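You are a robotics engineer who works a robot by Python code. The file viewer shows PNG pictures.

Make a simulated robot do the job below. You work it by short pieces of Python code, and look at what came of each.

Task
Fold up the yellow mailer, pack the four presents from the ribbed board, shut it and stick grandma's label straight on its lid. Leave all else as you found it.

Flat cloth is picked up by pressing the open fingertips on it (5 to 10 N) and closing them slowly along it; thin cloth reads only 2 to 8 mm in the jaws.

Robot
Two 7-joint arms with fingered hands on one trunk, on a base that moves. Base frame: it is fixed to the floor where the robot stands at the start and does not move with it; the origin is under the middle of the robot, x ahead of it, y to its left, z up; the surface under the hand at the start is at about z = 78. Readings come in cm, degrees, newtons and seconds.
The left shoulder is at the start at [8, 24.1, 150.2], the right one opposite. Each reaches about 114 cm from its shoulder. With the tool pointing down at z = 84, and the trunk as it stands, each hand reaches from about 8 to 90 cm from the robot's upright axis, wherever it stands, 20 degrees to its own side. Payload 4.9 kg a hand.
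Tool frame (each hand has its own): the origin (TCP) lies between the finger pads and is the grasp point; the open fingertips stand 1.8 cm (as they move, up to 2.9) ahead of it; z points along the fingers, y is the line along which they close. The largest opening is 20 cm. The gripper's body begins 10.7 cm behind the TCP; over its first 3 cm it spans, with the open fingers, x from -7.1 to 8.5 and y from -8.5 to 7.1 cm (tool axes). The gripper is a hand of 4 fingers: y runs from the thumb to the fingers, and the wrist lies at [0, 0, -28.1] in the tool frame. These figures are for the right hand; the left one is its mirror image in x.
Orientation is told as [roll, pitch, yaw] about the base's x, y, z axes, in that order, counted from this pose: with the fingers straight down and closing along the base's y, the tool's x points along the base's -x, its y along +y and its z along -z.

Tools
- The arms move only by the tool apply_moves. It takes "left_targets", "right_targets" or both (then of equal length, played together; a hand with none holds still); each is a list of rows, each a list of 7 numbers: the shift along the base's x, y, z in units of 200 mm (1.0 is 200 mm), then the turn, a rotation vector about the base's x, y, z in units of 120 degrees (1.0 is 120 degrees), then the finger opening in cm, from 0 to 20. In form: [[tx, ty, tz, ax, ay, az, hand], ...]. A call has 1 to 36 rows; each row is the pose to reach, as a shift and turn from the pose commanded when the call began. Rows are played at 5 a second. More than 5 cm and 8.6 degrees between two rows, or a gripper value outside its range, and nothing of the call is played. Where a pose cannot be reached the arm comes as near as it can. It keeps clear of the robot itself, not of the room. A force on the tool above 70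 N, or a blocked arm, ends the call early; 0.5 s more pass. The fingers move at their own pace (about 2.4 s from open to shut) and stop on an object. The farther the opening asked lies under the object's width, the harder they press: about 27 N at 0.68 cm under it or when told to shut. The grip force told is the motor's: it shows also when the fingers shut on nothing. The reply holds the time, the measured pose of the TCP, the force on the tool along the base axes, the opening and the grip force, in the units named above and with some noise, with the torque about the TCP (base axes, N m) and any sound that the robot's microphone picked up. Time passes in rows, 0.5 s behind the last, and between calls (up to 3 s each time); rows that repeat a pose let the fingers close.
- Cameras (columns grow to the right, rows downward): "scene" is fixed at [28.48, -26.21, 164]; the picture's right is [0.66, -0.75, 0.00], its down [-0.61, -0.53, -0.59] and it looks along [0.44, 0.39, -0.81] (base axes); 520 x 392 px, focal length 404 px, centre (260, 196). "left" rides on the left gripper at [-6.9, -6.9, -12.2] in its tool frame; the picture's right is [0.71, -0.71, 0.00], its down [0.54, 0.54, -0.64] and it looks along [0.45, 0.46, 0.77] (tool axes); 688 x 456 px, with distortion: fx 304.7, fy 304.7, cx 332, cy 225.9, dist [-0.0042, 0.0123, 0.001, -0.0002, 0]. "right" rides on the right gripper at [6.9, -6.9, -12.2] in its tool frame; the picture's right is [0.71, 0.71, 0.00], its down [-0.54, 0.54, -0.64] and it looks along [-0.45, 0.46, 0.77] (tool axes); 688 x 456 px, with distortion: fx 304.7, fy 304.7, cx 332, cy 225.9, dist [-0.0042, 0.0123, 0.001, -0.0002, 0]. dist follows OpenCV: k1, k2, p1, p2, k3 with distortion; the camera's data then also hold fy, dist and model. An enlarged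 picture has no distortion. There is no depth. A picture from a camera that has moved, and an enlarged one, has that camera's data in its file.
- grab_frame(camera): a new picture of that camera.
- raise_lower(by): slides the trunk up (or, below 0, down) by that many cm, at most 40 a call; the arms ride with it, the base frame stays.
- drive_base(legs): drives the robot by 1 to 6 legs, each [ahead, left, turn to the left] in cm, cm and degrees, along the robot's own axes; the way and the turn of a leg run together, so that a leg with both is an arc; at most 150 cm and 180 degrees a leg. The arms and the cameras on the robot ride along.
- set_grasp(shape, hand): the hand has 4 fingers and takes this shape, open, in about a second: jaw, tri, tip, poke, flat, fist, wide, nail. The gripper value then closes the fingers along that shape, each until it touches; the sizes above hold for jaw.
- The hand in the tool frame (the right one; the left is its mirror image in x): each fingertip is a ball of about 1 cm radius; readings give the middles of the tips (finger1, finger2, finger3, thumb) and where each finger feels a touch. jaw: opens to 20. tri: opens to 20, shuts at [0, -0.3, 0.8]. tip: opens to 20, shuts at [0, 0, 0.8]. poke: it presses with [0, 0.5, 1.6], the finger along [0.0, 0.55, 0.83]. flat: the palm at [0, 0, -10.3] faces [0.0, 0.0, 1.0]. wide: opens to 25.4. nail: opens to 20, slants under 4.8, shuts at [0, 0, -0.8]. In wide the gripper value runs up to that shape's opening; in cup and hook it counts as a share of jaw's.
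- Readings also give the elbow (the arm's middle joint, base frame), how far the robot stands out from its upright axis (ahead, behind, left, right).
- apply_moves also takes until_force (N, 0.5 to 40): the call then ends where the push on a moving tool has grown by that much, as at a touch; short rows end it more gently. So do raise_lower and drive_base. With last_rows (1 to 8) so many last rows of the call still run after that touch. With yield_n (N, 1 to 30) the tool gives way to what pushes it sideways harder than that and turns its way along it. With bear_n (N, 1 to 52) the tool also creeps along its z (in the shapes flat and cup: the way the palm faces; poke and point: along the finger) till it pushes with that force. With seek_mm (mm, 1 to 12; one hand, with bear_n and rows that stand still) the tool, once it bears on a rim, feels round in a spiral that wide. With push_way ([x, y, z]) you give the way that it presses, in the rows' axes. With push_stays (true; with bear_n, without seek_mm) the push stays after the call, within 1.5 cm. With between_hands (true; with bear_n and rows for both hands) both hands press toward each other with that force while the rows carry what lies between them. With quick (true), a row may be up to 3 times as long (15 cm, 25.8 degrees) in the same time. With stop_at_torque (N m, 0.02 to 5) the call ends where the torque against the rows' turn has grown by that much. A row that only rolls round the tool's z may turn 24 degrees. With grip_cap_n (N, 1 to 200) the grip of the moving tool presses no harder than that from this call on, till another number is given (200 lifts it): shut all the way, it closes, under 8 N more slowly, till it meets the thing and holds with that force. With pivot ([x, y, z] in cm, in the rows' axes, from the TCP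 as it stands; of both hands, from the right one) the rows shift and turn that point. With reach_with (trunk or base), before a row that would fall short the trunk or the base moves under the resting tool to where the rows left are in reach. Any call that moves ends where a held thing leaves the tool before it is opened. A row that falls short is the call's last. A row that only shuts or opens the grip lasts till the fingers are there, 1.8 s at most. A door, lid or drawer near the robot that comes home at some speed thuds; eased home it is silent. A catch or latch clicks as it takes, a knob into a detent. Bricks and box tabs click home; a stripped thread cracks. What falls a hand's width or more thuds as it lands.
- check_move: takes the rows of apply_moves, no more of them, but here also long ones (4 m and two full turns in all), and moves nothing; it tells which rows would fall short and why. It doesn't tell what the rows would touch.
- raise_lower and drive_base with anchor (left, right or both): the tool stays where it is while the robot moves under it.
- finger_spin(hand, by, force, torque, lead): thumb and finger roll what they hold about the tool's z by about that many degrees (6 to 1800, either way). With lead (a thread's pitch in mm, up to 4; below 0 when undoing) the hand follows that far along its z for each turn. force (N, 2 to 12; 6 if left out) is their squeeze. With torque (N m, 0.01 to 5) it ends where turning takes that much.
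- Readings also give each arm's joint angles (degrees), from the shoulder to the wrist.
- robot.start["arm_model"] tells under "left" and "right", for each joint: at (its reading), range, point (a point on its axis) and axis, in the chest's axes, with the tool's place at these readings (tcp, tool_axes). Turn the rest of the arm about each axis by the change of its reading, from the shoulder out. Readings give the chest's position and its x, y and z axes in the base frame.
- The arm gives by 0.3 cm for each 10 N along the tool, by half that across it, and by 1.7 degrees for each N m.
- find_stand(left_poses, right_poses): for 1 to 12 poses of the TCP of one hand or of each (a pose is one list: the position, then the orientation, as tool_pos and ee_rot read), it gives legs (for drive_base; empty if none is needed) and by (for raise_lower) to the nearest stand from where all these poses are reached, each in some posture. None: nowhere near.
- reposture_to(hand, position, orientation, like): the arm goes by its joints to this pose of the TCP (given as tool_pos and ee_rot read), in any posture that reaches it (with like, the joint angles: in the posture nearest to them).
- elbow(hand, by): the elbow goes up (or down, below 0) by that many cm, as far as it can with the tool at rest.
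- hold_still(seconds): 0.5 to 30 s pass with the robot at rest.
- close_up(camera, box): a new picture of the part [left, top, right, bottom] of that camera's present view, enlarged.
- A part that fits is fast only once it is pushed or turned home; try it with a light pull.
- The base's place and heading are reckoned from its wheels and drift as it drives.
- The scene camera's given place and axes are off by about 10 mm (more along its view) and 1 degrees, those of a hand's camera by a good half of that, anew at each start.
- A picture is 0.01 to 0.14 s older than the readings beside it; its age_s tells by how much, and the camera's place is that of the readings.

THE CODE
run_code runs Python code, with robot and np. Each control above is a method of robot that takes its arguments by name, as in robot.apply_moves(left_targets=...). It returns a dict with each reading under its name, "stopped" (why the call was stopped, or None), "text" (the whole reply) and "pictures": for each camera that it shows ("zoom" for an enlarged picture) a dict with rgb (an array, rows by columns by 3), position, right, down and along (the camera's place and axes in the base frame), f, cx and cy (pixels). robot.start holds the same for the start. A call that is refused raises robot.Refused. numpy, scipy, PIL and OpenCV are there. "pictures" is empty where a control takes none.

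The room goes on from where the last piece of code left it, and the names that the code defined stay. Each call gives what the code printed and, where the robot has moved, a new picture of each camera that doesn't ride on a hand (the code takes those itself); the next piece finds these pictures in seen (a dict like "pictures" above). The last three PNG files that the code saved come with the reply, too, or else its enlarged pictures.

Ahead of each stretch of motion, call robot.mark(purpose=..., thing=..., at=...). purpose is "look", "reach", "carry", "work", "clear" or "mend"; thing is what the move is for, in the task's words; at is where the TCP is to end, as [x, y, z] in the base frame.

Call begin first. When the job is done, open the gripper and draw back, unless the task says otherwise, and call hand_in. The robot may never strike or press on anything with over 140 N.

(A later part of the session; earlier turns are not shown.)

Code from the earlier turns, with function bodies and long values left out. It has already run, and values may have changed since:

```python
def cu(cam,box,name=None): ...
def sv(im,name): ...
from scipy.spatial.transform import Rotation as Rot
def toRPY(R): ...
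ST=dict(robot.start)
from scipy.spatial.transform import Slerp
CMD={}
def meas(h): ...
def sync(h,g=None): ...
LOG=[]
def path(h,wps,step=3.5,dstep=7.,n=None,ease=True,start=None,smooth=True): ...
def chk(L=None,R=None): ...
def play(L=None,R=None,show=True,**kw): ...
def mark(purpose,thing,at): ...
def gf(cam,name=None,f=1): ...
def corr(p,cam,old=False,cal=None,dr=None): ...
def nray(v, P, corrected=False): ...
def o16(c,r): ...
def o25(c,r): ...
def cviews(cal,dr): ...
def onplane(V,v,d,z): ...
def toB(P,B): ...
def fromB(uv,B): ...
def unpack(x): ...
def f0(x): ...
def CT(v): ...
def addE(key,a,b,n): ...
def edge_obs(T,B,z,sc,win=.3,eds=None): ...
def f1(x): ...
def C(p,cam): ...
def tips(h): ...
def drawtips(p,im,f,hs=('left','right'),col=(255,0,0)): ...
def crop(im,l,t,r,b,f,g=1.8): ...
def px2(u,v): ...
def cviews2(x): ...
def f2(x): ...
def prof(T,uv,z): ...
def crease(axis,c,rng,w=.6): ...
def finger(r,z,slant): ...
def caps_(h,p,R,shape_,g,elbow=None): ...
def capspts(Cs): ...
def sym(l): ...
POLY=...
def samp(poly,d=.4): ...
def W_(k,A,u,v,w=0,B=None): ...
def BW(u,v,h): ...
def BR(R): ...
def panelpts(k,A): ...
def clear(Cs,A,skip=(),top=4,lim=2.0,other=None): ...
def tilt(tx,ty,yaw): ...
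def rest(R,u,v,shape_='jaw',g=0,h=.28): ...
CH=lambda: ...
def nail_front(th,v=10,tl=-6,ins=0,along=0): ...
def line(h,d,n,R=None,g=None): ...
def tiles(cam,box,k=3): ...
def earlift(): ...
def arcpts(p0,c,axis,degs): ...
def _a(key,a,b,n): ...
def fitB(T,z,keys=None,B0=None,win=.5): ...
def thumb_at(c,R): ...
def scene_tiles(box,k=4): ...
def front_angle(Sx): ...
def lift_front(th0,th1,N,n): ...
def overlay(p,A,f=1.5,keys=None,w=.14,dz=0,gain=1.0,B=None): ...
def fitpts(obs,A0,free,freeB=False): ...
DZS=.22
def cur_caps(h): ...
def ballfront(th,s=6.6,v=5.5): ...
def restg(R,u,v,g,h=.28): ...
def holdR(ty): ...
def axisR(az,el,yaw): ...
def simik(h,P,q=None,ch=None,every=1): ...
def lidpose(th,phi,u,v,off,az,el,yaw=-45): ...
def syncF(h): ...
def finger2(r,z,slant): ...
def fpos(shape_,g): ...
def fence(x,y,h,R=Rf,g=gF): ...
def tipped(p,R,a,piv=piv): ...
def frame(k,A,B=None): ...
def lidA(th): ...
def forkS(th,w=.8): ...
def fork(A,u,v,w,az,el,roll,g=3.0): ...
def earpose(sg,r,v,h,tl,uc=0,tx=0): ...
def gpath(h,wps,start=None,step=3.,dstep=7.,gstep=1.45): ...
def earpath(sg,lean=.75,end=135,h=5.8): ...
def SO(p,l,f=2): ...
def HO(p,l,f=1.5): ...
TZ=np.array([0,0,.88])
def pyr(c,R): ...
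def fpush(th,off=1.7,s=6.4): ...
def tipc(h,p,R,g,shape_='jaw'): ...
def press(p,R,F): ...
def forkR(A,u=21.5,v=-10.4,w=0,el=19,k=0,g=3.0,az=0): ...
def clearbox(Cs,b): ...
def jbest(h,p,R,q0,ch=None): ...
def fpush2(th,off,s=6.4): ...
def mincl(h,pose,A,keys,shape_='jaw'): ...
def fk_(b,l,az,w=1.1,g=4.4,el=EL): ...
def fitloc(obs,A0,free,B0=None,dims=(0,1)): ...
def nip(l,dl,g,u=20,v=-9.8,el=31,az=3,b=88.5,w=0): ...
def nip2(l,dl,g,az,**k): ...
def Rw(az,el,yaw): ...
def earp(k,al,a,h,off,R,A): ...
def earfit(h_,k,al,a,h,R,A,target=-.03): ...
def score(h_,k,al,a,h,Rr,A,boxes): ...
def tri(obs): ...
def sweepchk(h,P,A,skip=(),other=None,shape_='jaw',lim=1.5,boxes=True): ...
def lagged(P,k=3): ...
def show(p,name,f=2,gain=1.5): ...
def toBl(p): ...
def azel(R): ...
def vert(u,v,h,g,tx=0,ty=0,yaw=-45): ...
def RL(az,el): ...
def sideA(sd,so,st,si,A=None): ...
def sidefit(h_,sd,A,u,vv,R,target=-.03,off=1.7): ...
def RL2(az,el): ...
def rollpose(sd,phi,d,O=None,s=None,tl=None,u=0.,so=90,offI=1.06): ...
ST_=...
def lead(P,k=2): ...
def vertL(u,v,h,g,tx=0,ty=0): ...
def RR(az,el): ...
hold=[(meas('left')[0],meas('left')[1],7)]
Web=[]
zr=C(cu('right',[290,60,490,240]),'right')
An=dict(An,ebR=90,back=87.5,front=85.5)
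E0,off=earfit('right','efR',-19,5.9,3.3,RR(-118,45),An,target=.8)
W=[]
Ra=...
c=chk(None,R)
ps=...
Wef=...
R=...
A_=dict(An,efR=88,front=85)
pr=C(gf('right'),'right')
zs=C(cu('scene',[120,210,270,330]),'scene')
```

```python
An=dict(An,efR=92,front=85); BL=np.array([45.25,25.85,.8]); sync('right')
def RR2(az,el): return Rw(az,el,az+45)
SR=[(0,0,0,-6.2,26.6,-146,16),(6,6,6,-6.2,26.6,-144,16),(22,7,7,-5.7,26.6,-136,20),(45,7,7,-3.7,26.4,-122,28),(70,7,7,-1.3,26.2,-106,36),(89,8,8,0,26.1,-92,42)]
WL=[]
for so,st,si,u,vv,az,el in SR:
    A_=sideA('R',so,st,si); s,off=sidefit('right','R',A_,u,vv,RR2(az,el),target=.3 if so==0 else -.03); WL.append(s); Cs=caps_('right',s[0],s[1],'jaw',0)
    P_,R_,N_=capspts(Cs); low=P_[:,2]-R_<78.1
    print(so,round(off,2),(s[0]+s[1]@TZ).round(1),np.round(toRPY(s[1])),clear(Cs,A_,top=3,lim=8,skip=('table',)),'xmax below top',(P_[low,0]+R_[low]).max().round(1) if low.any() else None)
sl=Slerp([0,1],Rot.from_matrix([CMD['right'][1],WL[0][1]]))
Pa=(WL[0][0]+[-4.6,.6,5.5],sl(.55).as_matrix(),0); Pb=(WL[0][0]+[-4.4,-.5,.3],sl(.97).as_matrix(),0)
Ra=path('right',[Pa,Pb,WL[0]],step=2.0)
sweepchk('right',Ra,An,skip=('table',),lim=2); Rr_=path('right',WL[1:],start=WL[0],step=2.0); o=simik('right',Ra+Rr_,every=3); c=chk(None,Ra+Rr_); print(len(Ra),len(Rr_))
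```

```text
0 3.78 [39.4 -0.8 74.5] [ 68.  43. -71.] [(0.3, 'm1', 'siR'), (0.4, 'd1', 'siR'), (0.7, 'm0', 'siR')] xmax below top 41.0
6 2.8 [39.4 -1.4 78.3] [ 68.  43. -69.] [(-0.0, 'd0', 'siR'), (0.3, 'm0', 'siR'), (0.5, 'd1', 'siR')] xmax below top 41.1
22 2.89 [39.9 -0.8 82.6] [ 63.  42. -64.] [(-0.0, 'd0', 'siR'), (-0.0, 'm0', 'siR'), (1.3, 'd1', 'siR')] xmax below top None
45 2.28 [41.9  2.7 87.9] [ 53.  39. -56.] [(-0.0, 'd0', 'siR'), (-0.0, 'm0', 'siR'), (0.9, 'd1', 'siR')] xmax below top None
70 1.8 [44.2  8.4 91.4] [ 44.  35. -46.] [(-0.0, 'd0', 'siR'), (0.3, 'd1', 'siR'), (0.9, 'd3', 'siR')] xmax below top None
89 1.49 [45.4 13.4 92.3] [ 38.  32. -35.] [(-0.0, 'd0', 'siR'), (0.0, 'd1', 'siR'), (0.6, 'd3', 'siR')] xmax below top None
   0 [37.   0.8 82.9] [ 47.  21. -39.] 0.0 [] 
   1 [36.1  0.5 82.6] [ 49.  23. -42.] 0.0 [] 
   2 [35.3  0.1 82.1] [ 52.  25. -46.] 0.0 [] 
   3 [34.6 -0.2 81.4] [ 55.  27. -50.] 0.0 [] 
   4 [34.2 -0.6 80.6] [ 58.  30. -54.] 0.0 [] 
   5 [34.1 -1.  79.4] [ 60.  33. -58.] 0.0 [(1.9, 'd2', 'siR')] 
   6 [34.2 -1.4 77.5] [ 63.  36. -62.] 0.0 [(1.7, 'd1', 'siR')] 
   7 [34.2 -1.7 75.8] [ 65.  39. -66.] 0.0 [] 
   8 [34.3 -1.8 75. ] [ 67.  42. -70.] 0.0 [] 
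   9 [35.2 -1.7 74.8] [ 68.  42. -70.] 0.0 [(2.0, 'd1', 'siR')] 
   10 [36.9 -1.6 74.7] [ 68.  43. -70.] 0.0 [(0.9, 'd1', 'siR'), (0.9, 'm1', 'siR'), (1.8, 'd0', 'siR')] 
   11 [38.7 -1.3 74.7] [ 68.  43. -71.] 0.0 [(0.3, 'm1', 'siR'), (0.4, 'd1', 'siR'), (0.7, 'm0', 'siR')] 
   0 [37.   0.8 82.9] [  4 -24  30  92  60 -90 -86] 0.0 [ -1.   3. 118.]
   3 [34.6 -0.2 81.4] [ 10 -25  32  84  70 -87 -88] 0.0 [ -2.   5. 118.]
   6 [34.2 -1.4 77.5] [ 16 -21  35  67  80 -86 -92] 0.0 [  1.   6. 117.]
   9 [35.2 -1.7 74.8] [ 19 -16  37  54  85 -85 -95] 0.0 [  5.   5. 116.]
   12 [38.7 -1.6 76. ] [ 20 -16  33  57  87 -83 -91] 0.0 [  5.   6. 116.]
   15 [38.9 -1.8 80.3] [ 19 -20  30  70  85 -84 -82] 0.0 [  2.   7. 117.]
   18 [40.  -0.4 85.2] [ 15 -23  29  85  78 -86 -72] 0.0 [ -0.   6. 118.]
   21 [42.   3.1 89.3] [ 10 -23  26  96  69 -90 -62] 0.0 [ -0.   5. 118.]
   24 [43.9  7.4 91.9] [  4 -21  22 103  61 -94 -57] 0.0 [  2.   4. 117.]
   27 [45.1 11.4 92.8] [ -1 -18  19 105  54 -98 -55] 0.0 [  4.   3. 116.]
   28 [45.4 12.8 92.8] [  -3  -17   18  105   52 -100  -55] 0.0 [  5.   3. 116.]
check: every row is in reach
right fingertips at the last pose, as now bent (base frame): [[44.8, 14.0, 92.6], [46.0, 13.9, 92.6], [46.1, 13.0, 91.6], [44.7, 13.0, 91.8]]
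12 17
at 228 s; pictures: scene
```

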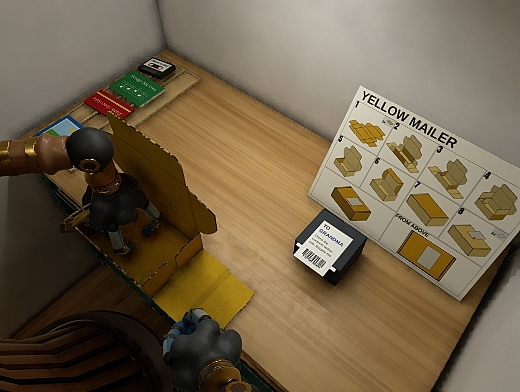

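```python
mark('work','right side wall of the yellow mailer',Rr_[-1][0])
r=play(None,Ra+Rr_)
A_=sideA('R',89,8,8)
pr=C(gf('right'),'right'); sv(overlay(pr,A_,f=1.5,gain=1.3),'c.png')
zs=C(cu('scene',[60,140,280,330]),'scene'); sv(overlay(zs,A_,f=2,dz=DZS,gain=1.5),'a.png')
hold=[(meas('left')[0],meas('left')[1],7)]
WRr=[]
for a in ST_:
    s,A_,I,O,tl=rollpose('R',*a); WRr.append(s); Cs=caps_('right',s[0],s[1],'jaw',s[2])
    print(a[0],I,O,tl,round(s[2],1),clear(Cs,dict(A_,ebR=90,efR=90),top=6,lim=1.5,skip=('siR','ebR','efR','soR','stR'),other=caps_('left',*hold[0][:2],'jaw',7)),'| L',clear(caps_('left',*hold[0][:2],'jaw',7),A_,skip=[k for k in POLY if k!='siR']+['table'],top=1,lim=3))
o=simik('right',path('right',WRr),every=3)
```

```text
t 233.8 stopped: None | left_still pressing with: 28 / left_touch: [[-3.61, 0.46, 1.68], [-0.11, 3.45, 1.66], [3.79, 0.36, 1.7], [-0.05, -4.43, 1.8]] / right joints allow a turn about the tool's z of: [230.0, -120.0]
   L [45.23, 30.15, 80.02] [-0.8, 0.2, -134.7] F [-2.2, 2.6, 29.3] op 7.0 gf 0.5 q [-37, -8, -1, 94, 0, -86, -8] el [13, 55, 115]
   R [45.43, 12.84, 92.94] [38.0, 31.3, -35.4] F [0.6, -1.6, -0.1] op 0.0 gf 27.0 q [-3, -18, 19, 106, 53, -99, -55] el [5, 3, 117]
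35 [ 9.91 13.61] [11.57 12.01] 44 1.3 [] | L []
55 [ 8.49 12.35] [12.43  9.79] 33 4.6 [] | L []
75 [ 7.61 10.79] [14.19  8.13] 22 8.0 [(1.5, 'p1', 'lid'), (4.7, 'd1', 'other:p1')] | L [(2.4, 'p1', 'siR')]
95 [7.11 9.12] [13.7  6.8] 19 7.9 [(1.4, 'p1', 'lid'), (1.5, 'p2', 'dR'), (4.0, 'd1', 'other:p1')] | L [(1.4, 'p1', 'siR')]
120 [7.19 6.97] [13.4  5.2] 16 7.1 [(1.5, 'p1', 'lid'), (3.9, 'd1', 'other:p1')] | L []
150 [8.42 4.73] [13.37  3.8 ] 11 5.1 [(3.8, 'p1', 'other:p1')] | L []
168 [9.62 3.8 ] [13.35  3.4 ] 6 3.3 [(3.9, 'p1', 'other:p1')] | L []
180 [10.55  3.31] [13.35  3.3 ] 0 2.0 [(4.0, 'p1', 'other:p1')] | L []
   0 [45.4 14.5 91.5] [ -5 -17  16 106  48 -97 -53] 0.0 [  5.   3. 116.]
   3 [45.4 14.8 89.4] [ -9 -19  11 111  32 -93 -45] 0.0 [  4.   2. 117.]
   6 [45.4 15.  83.7] [-14 -18   4 106  14 -86 -36] 0.0 [  5.   2. 116.]
   9 [45.4 13.9 82.2] [-17 -17   0 104   0 -88 -29] 0.0 [  6.   2. 116.]
   9 [45.4 13.9 82.2] [-17 -17   0 104   0 -88 -29] 0.0 [  6.   2. 116.]
at 234 s; pictures: scene, c.png, a.png
```

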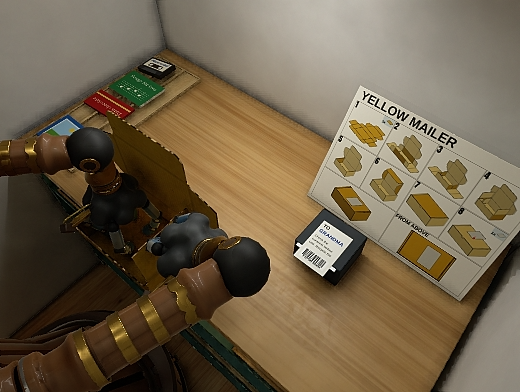

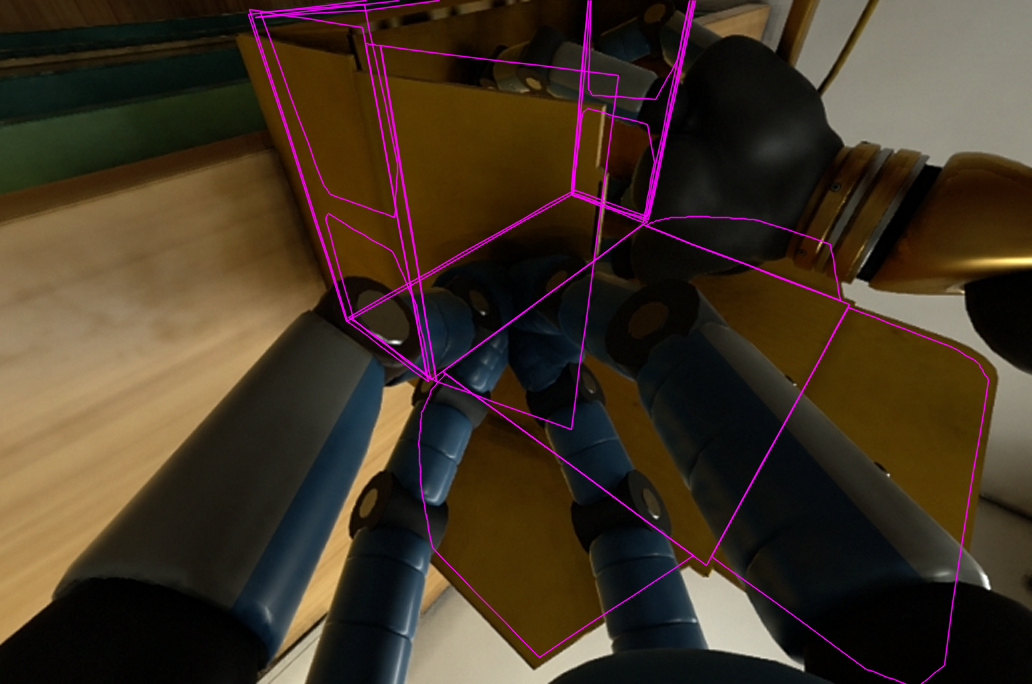

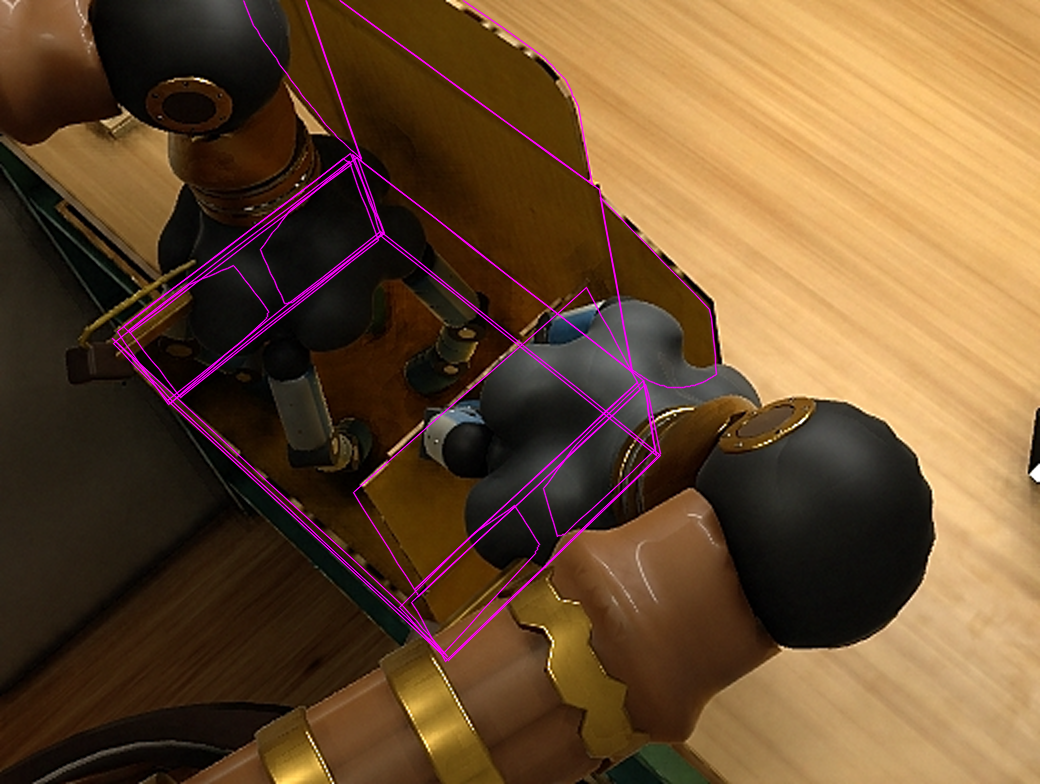

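```python
A_=sideA('R',89,8,8)
ob2=HO(pr,[((237,35),'soR',(-8.05,-12.29,-.14)),((355,70),'soR',(-8.05,-20.14,-.14)),((600,104),'siR',(-7.35,-28.42,-.14)),((535,668),'dR',(28.1,-18.1,.14)),((707,575),'lid',(31.11,-11.2,.14)),((853,303),'lid',(31.11,11.2,.14)),((648,226),'back',(15.76,11.6,.14))])
A1,B1=fitpts(ob2,A_,['soR','stR','back'],True)
pl=C(gf('left'),'left'); sv(overlay(pl,A1,f=1.5,gain=1.5,B=B1),'b.png'); sv(overlay(zs,A1,f=2,dz=DZS,gain=1.5,B=B1),'a.png'); sv(overlay(pr,A1,f=1.5,gain=1.5,B=B1),'c.png')
```

```text
{'front': 85, 'back': np.float64(88.6), 'lid': 0, 'efR': 92, 'dR': 1, 'dL': 2, 'ebR': 90, 'ebL': 90, 'efL': 90, 'soL': 90, 'stL': 88, 'siL': 92, 'soR': np.float64(89.7), 'stR': np.float64(9.3), 'siR': 8} [45.82 25.55  2.14] res 0.36
at 234 s; pictures: b.png, a.png, c.png
```

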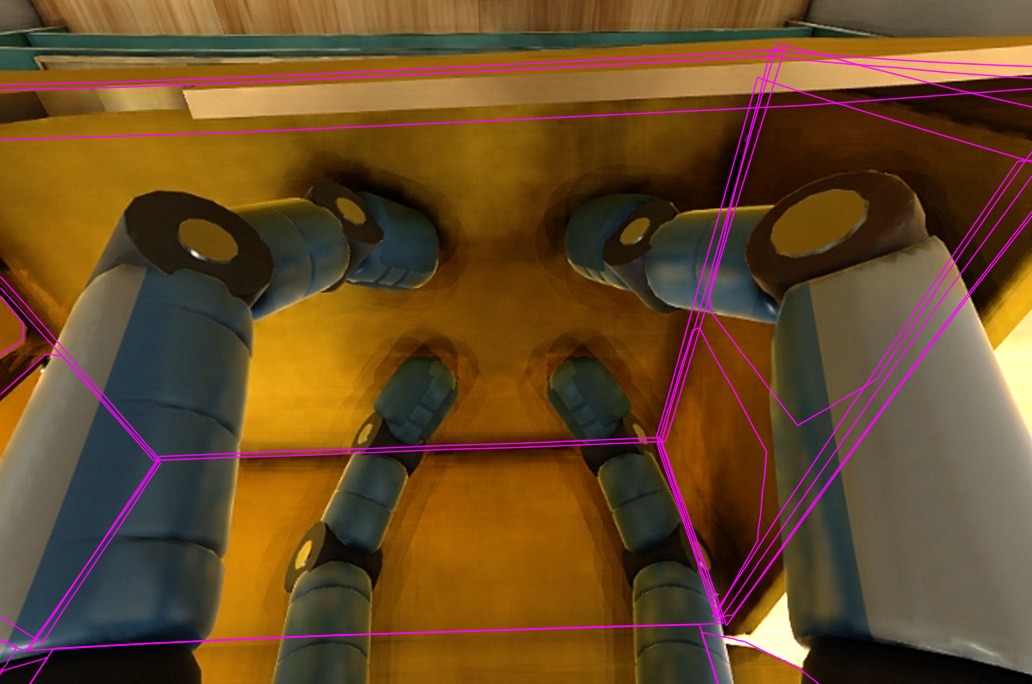

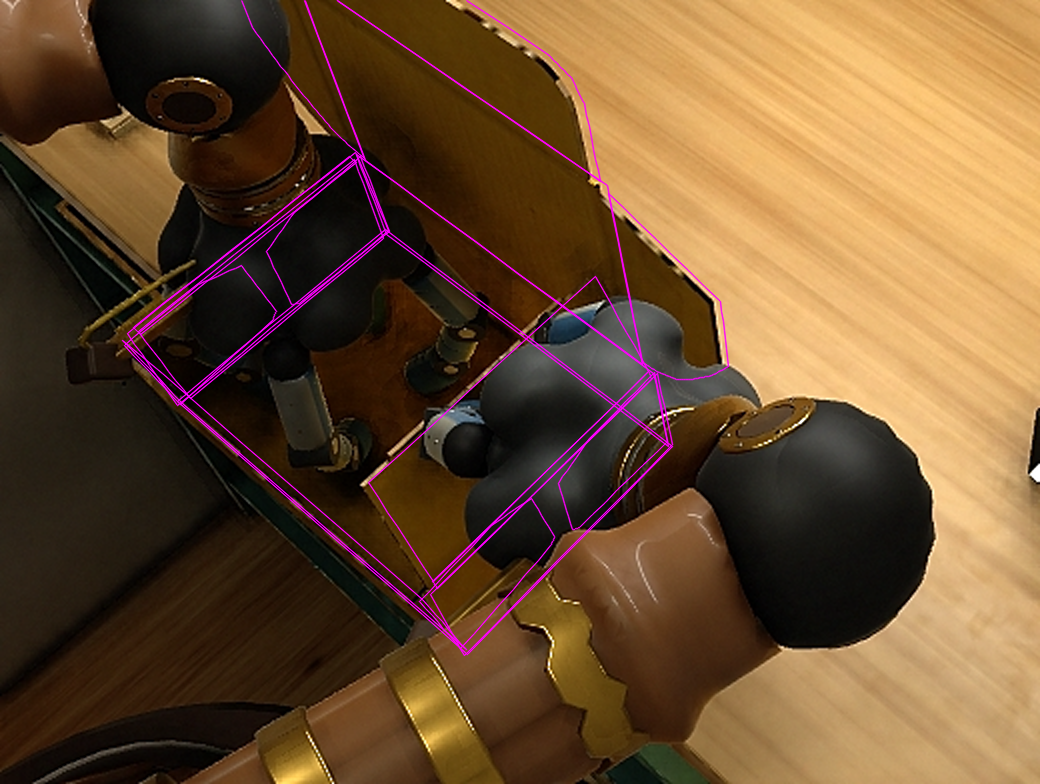

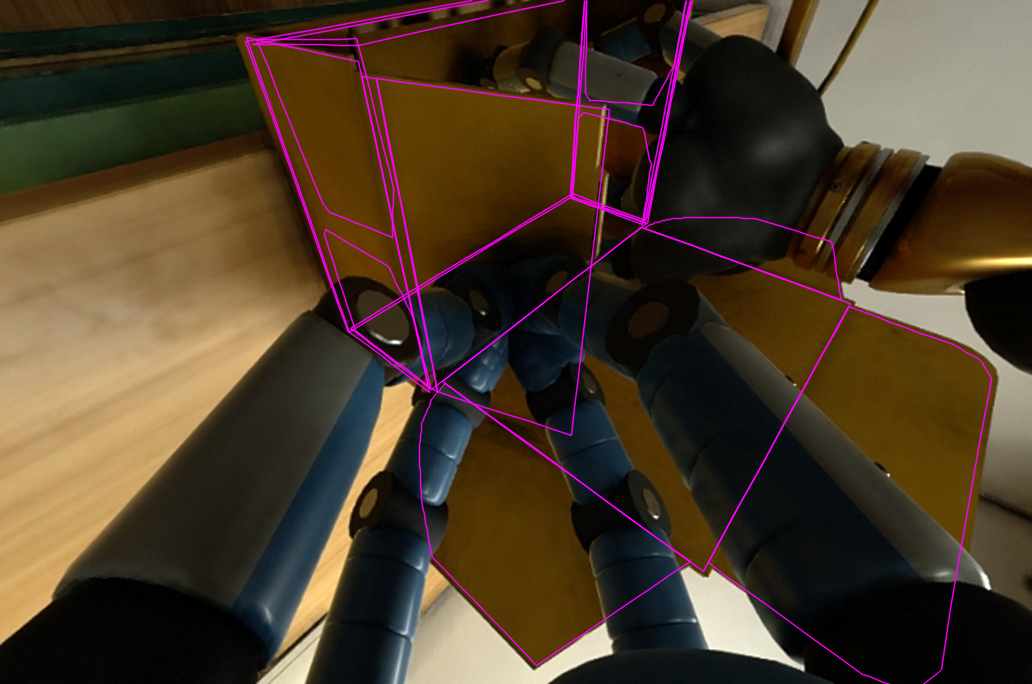

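```python
BL=np.array([45.5,25.82,1.8]); An=dict(An,back=88)
WRr=[rollpose('R',*a)[0] for a in ST_]
R=lead(path('right',WRr[:3],n=10,ease=False),1)
mark('work','right inner wall of the yellow mailer',WRr[-1][0])
r=play(None,R)
A_=sideA('R',90,37.5,37.5)
pr=C(gf('right'),'right'); sv(overlay(pr,A_,f=1.5,gain=1.5),'c.png')
zr=C(cu('right',[190,0,440,180]),'right'); show(zr,'b.png',1.5,1.8)
```

```text
t 236.2 stopped: None | left_still pressing with: 28 / left_touch: [[-3.63, 0.42, 1.68], [-0.1, 3.51, 1.68], [3.85, 0.3, 1.67], [-0.09, -4.43, 1.88]] / right_touch: [-, [-0.61, 5.97, 1.9], -, -] / right joints allow a turn about the tool's z of: [150.0, -180.0]
   L [45.23, 30.15, 80.02] [-0.8, 0.2, -134.7] F [-2.5, 2.5, 27.9] op 7.0 gf 0.6 q [-37, -8, -1, 94, 0, -86, -8] el [13, 55, 115]
   R [45.88, 14.69, 88.4] [16.1, 15.5, -40.8] F [-0.1, -0.2, 3.6] op 9.14 gf 0.1 q [-11, -19, 9, 111, 25, -92, -43] el [4, 2, 117]
at 236 s; pictures: scene, c.png, b.png
```

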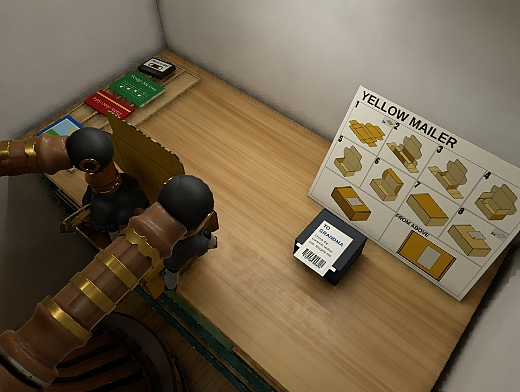

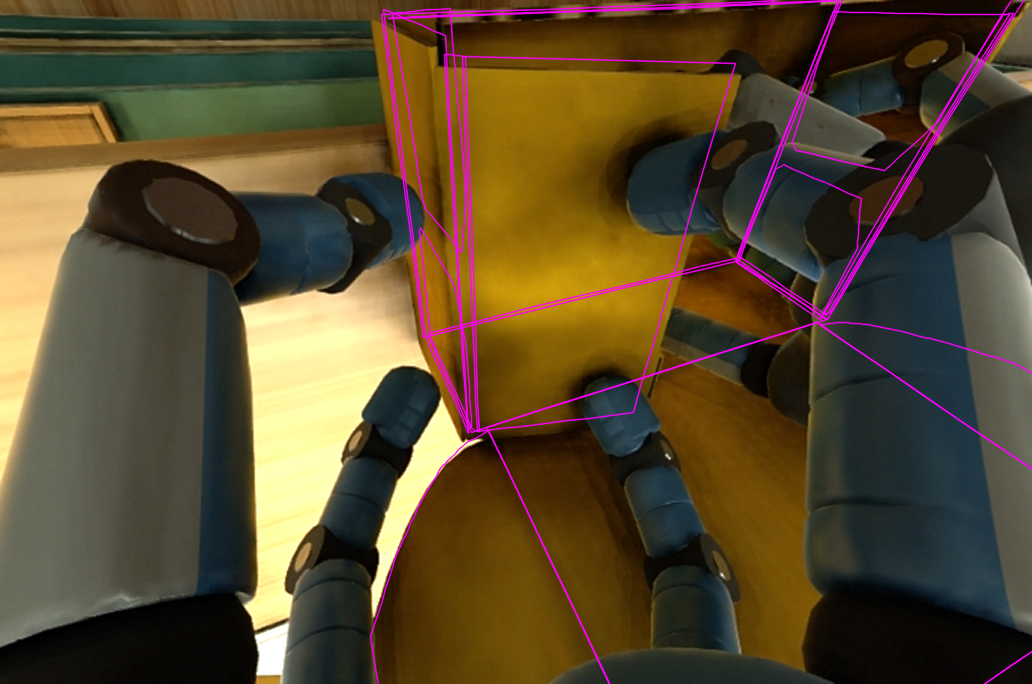

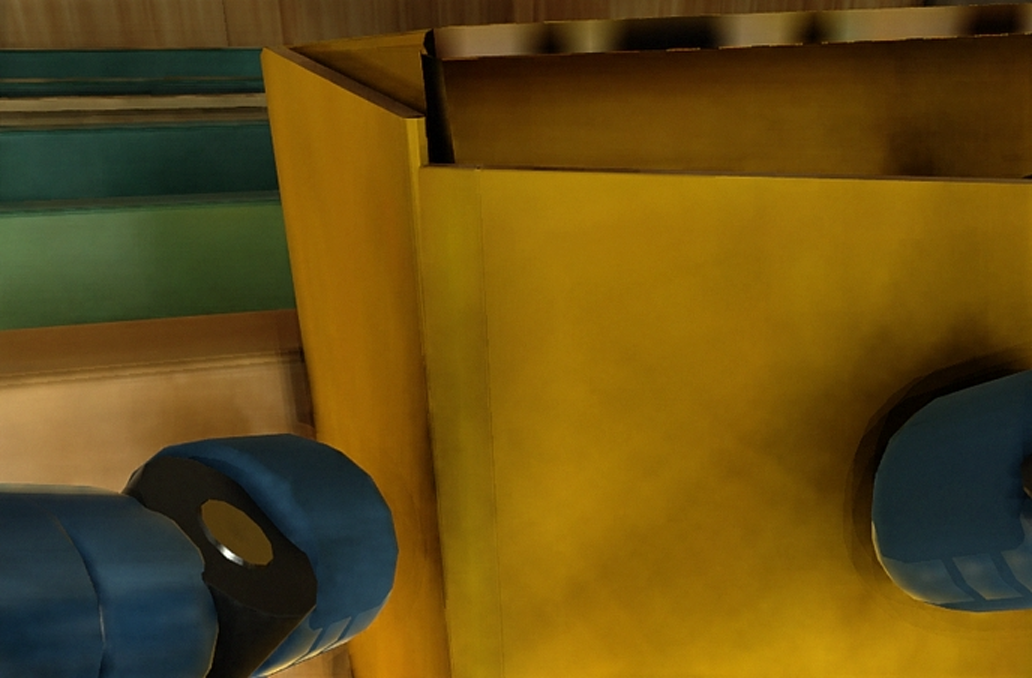

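```python
R=path('right',WRr[3:5],n=7,ease=False)
r=play(None,R); print(ST['right_fingertips'])
A_=sideA('R',90,60,60)
pr=C(gf('right'),'right'); sv(overlay(pr,A_,f=1.5,gain=1.5),'c.png')
zr=C(cu('right',[210,0,490,220]),'right'); show(zr,'b.png',1.5,1.8)
```

```text
t 238.4 stopped: None | left_still pressing with: 28 / left_touch: [[-3.64, 0.37, 1.67], [-0.1, 3.52, 1.75], [3.79, 0.43, 1.68], [-0.15, -4.28, 1.8]] / right_touch: [[4.28, -0.48, 1.86], [-0.44, 4.33, 1.89], [-3.87, 0.65, 1.01], -] / right joints allow a turn about the tool's z of: [150.0, -180.0]
   L [45.23, 30.16, 80.02] [-0.8, 0.2, -134.7] F [-1.6, 1.1, 28.1] op 7.0 gf 0.8 q [-37, -8, -1, 94, 0, -86, -8] el [13, 55, 115]
   R [45.7, 15.31, 85.08] [11.7, 11.0, -41.8] F [-0.1, -0.8, 2.0] op 7.05 gf 0.0 q [-13, -19, 6, 108, 18, -88, -39] el [5, 2, 117]
[[4.43, 0.08, 0.81], [0.08, 4.41, 0.81], [-4.39, -0.09, 0.8], [0.02, -4.6, 0.76]]
at 239 s; pictures: scene, c.png, b.png
```

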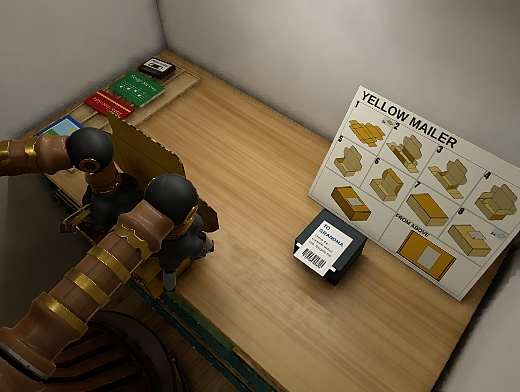

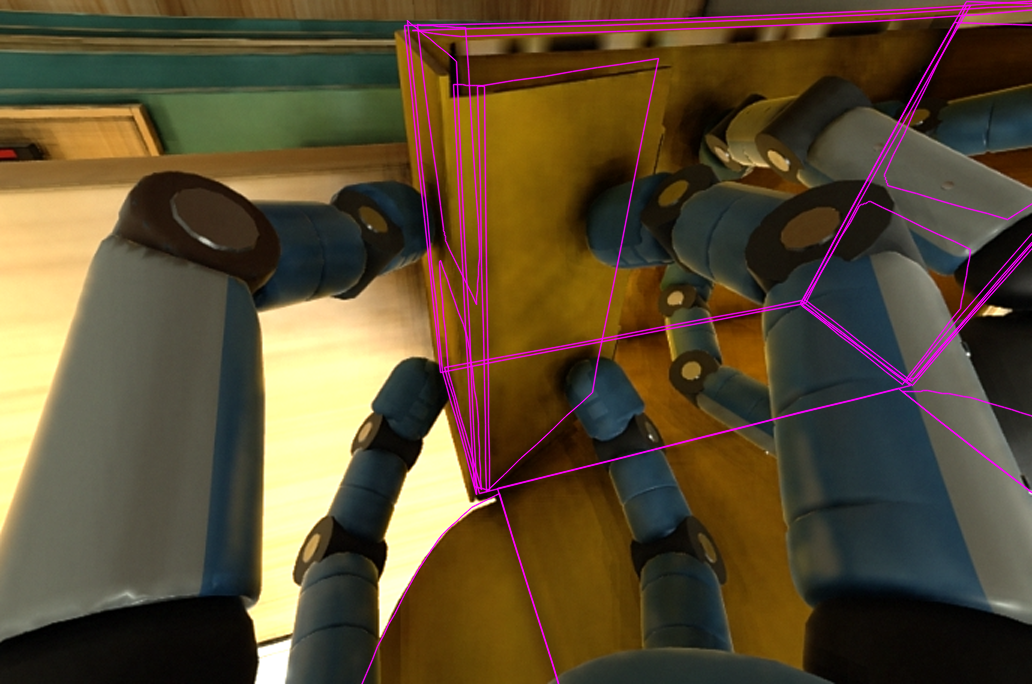

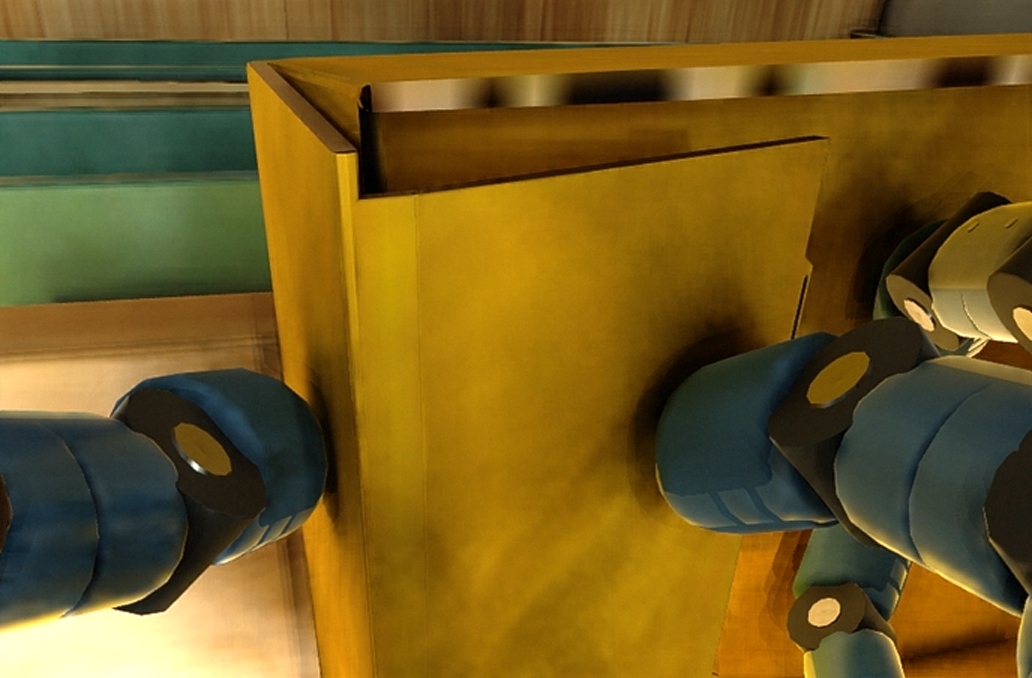

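```python
W6=(WRr[6][0]+[0,0,.1],WRr[6][1],WRr[6][2]); Wf=(WRr[7][0]+[0,0,.45],WRr[7][1],1.0)
R=path('right',[WRr[5],W6,Wf],n=11,ease=False); R+=[(Wf[0],Wf[1],0)]*3
r=play(None,R); print([k for k in r if k not in LOG[-2]],ST['right_fingertips'])
A_=sideA('R',90,90,90)
pr=C(gf('right'),'right'); sv(overlay(pr,A_,f=1.5,gain=1.5),'c.png')
zr=C(cu('right',[260,0,420,130]),'right'); show(zr,'b.png',1.5,2.0)
pl=C(gf('left'),'left'); sv(overlay(pl,A_,f=1.5,gain=1.5),'a.png')
```

```text
t 243.0 stopped: None | left_mean force: [-2.69, 1.2, 27.97] / left_still pressing with: 28 / left_touch: [[-3.67, 0.29, 1.74], [-0.08, 3.53, 1.71], [3.8, 0.27, 1.76], [-0.1, -4.38, 1.78]] / right_mean force: [1.28, 6.47, 0.29] / right_touch: [[2.05, -0.14, 1.09], [-0.04, 1.96, 1.19], [-1.66, 0.31, 0.02], [0.55, -1.89, 0.15]] / right joints allow a turn about the tool's z of: [160.0, -180.0]
   L [45.23, 30.15, 80.02] [-0.8, 0.2, -134.7] F [-3.1, 1.4, 28.3] op 7.03 gf 0.8 q [-37, -8, -1, 94, 0, -86, -8] el [13, 54, 115]
   R [45.84, 14.23, 82.68] [0.7, 0.3, -43.0] F [1.6, 6.3, 0.3] op 5.73 gf 27.1 q [-17, -17, 1, 105, 1, -88, -30] el [7, 2, 116]
['left_mean force', 'right_mean force', 'pictures'] [[2.48, 0.43, 0.11], [0.37, 2.32, 0.11], [-2.2, -0.19, -0.03], [0.01, -2.49, 0.11]]
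at 243 s; pictures: scene, c.png, b.png, a.png
```

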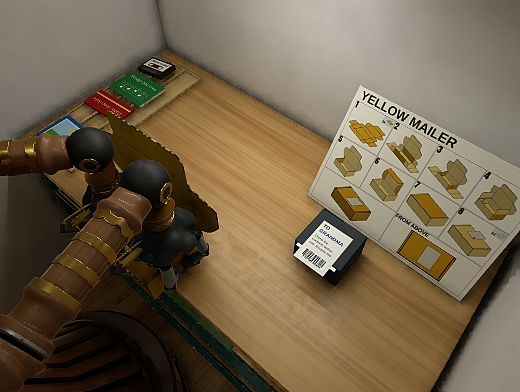

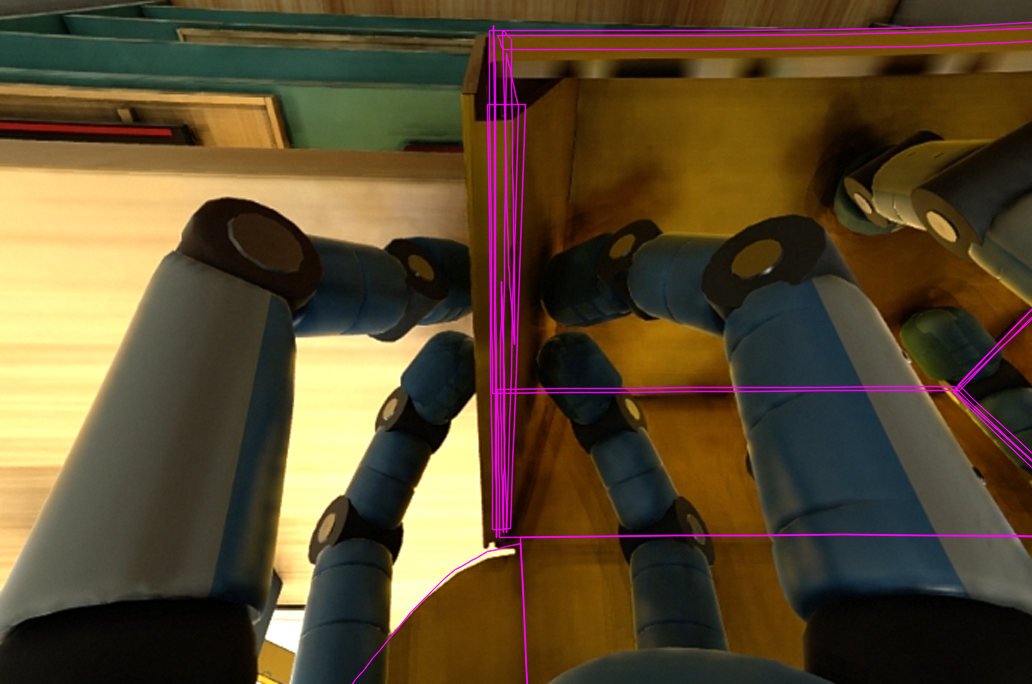

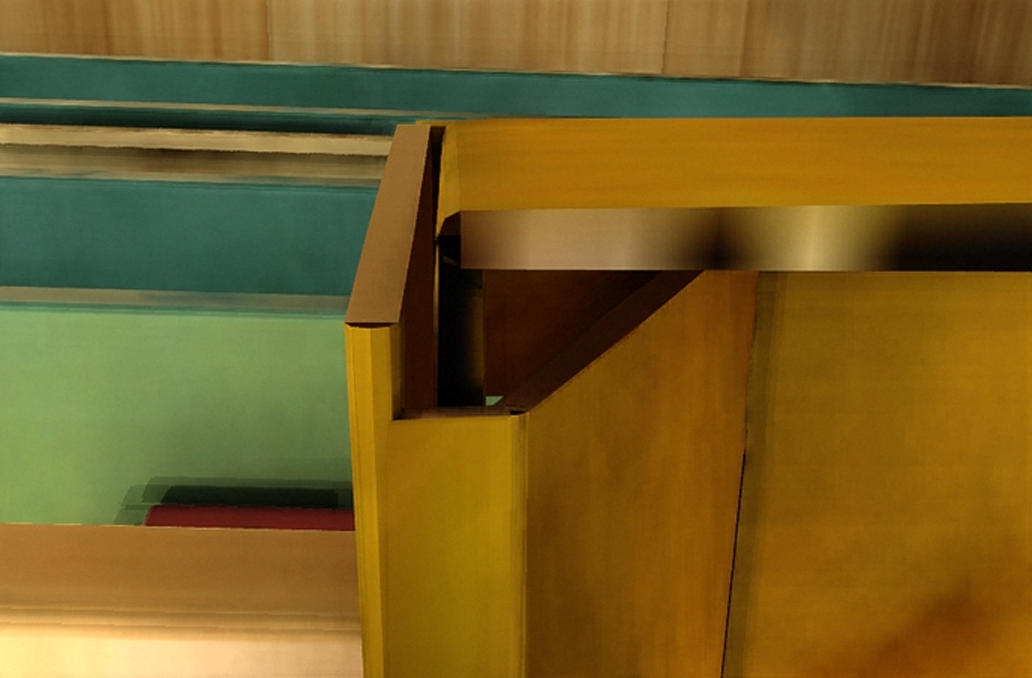

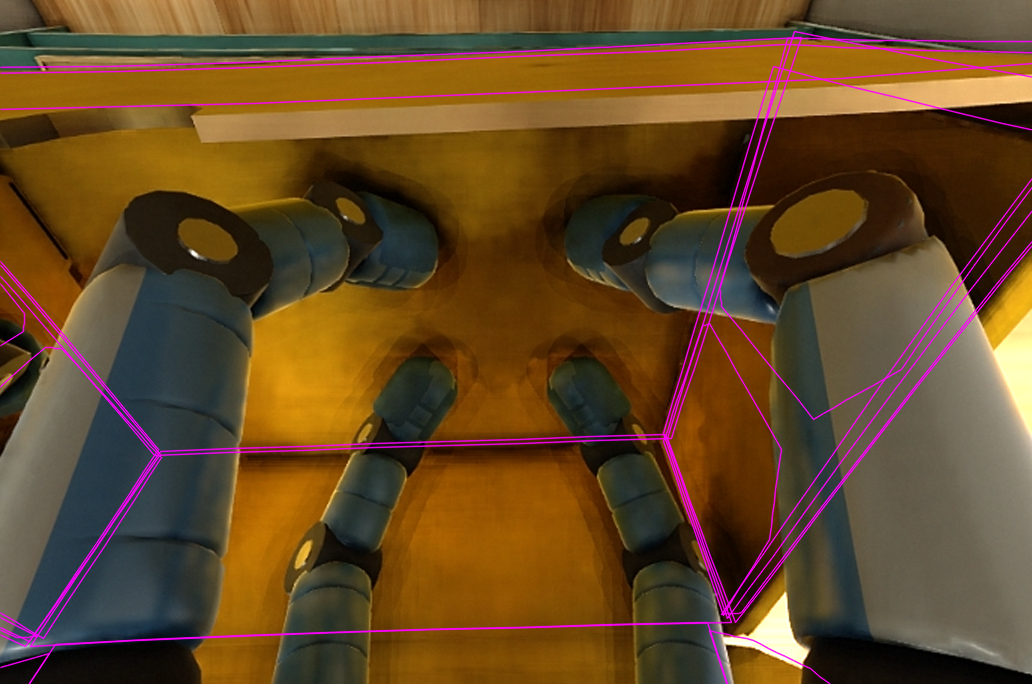

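```python
p0,R0,g0=CMD['right']
R=[(p0+[0,0,.2*k],R0,0) for k in (1,2,3)]+[(p0+[0,0,.6],R0,0)]*3
r=play(None,R); print([k for k in r if k not in LOG[-2]],ST['right_fingertips'])
zr=C(cu('right',[260,0,420,130]),'right'); show(zr,'b.png',1.5,2.0)
zl=C(cu('left',[0,90,110,230]),'left'); show(zl,'a.png',1.5,2.5)
```

```text
t 244.3 stopped: None | left_mean force: [-3.31, 0.39, 27.81] / left_still pressing with: 28 / left_touch: [[-3.7, 0.41, 1.74], [0.2, 3.53, 1.74], [3.67, 0.38, 1.68], [0.02, -4.48, 1.8]] / right_mean force: [0.51, 5.32, -7.04] / right_touch: [[1.64, 0.08, 0.95], [0.11, 1.46, 0.93], [-1.5, 0.12, 0.04], [0.46, -1.92, -0.05]] / right joints allow a turn about the tool's z of: [160.0, -180.0]
   L [45.22, 30.1, 80.02] [-0.7, 0.1, -134.8] F [-4.2, 0.4, 27.4] op 7.03 gf 1.1 q [-37, -8, -1, 94, 0, -86, -8] el [13, 54, 115]
   R [45.76, 14.06, 82.86] [0.5, 0.4, -43.1] F [0.1, 4.9, -6.4] op 5.55 gf 27.2 q [-17, -17, 1, 106, 1, -88, -30] el [6, 2, 116]
['pictures'] [[2.15, 0.57, -0.07], [0.54, 1.91, -0.11], [-2.03, -0.4, -0.16], [-0.03, -2.39, -0.06]]
at 244 s; pictures: scene, b.png, a.png
```

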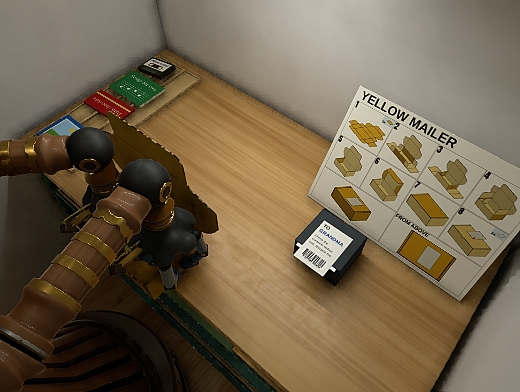

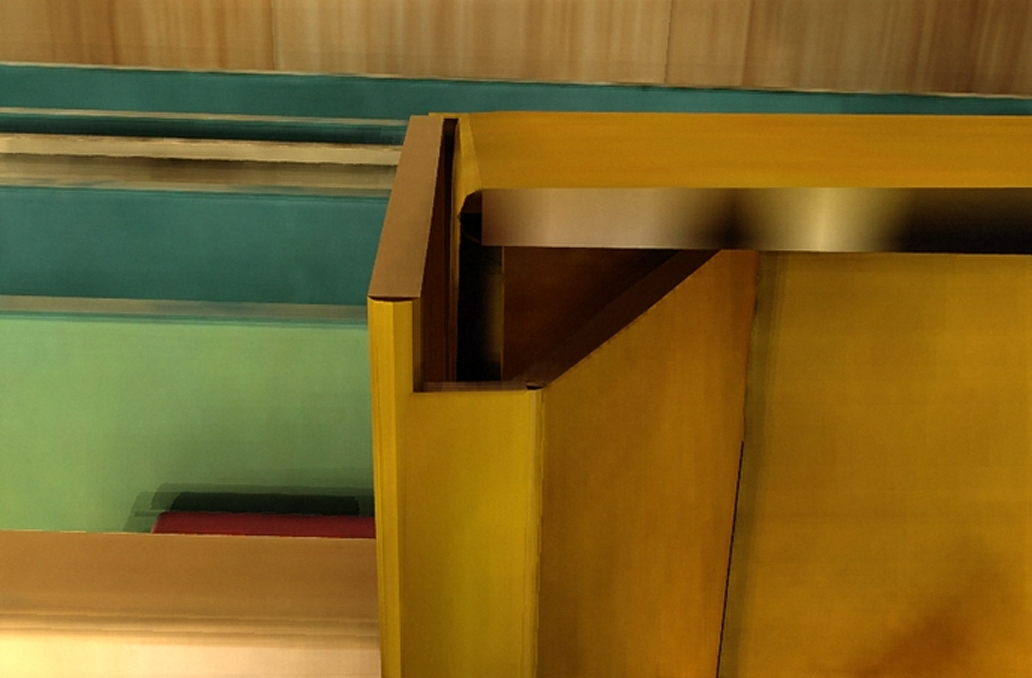

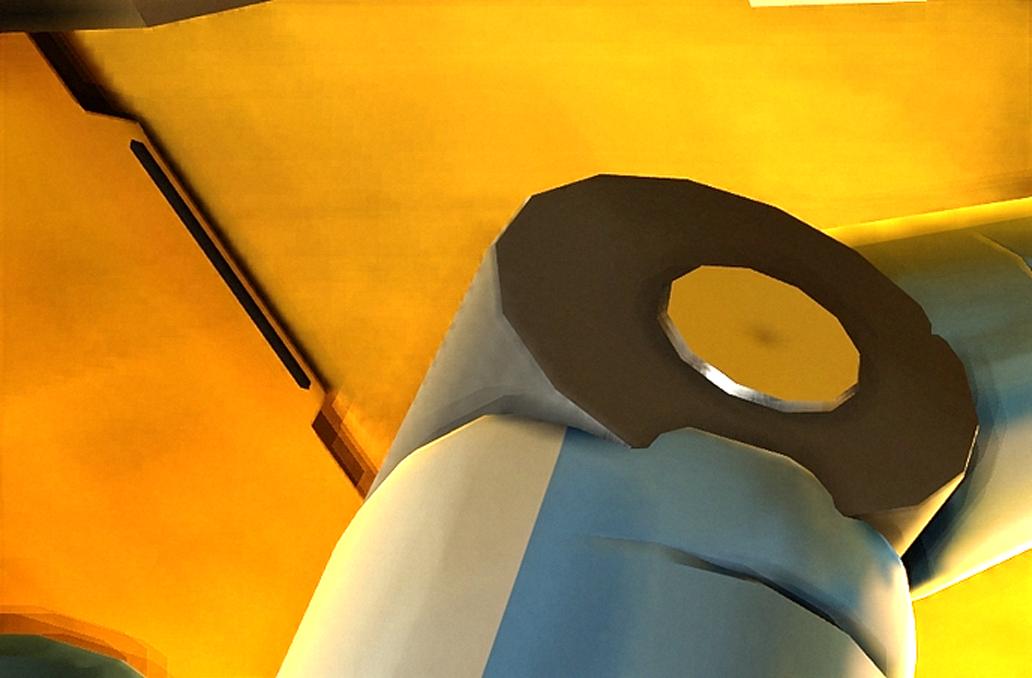

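```python
pl=gf('left','a.png',2); pr=gf('right','b.png',2); ps=gf('scene','c.png',2)
print(ST.keys())
```

```text
dict_keys(['stopped', 'text', 'clock', 'left_tool_pos', 'left_ee_rot', 'left_ft_force', 'left_moment', 'left_opening', 'left_grasp_force', 'left_shape', 'left_fingertips', 'left_joint angles', 'left_elbow', 'right_tool_pos', 'right_ee_rot', 'right_ft_force', 'right_moment', 'right_opening', 'right_grasp_force', 'right_shape', 'right_fingertips', 'right_joint angles', 'right_elbow', 'trunk travel left (down, up)', 'robot x, y, heading', 'stands out', 'chest position', 'chest axes', 'pictures', 'arm_model', "left joints allow a turn about the tool's z of", "right joints allow a turn about the tool's z of", 'left_mean force', 'right_mean force', 'right_still pressing with', 'left_touch', 'stopped in row 10 (left hand)', 'stopped in row 8 (left hand)', 'stopped in row 5 (left hand)', 'right_touch', 'right hand out of reach, approached as far as the arm can', 'left_still pressing with', 'stopped in row 12 (right hand)'])
at 244 s; pictures: a.png, b.png, c.png
```

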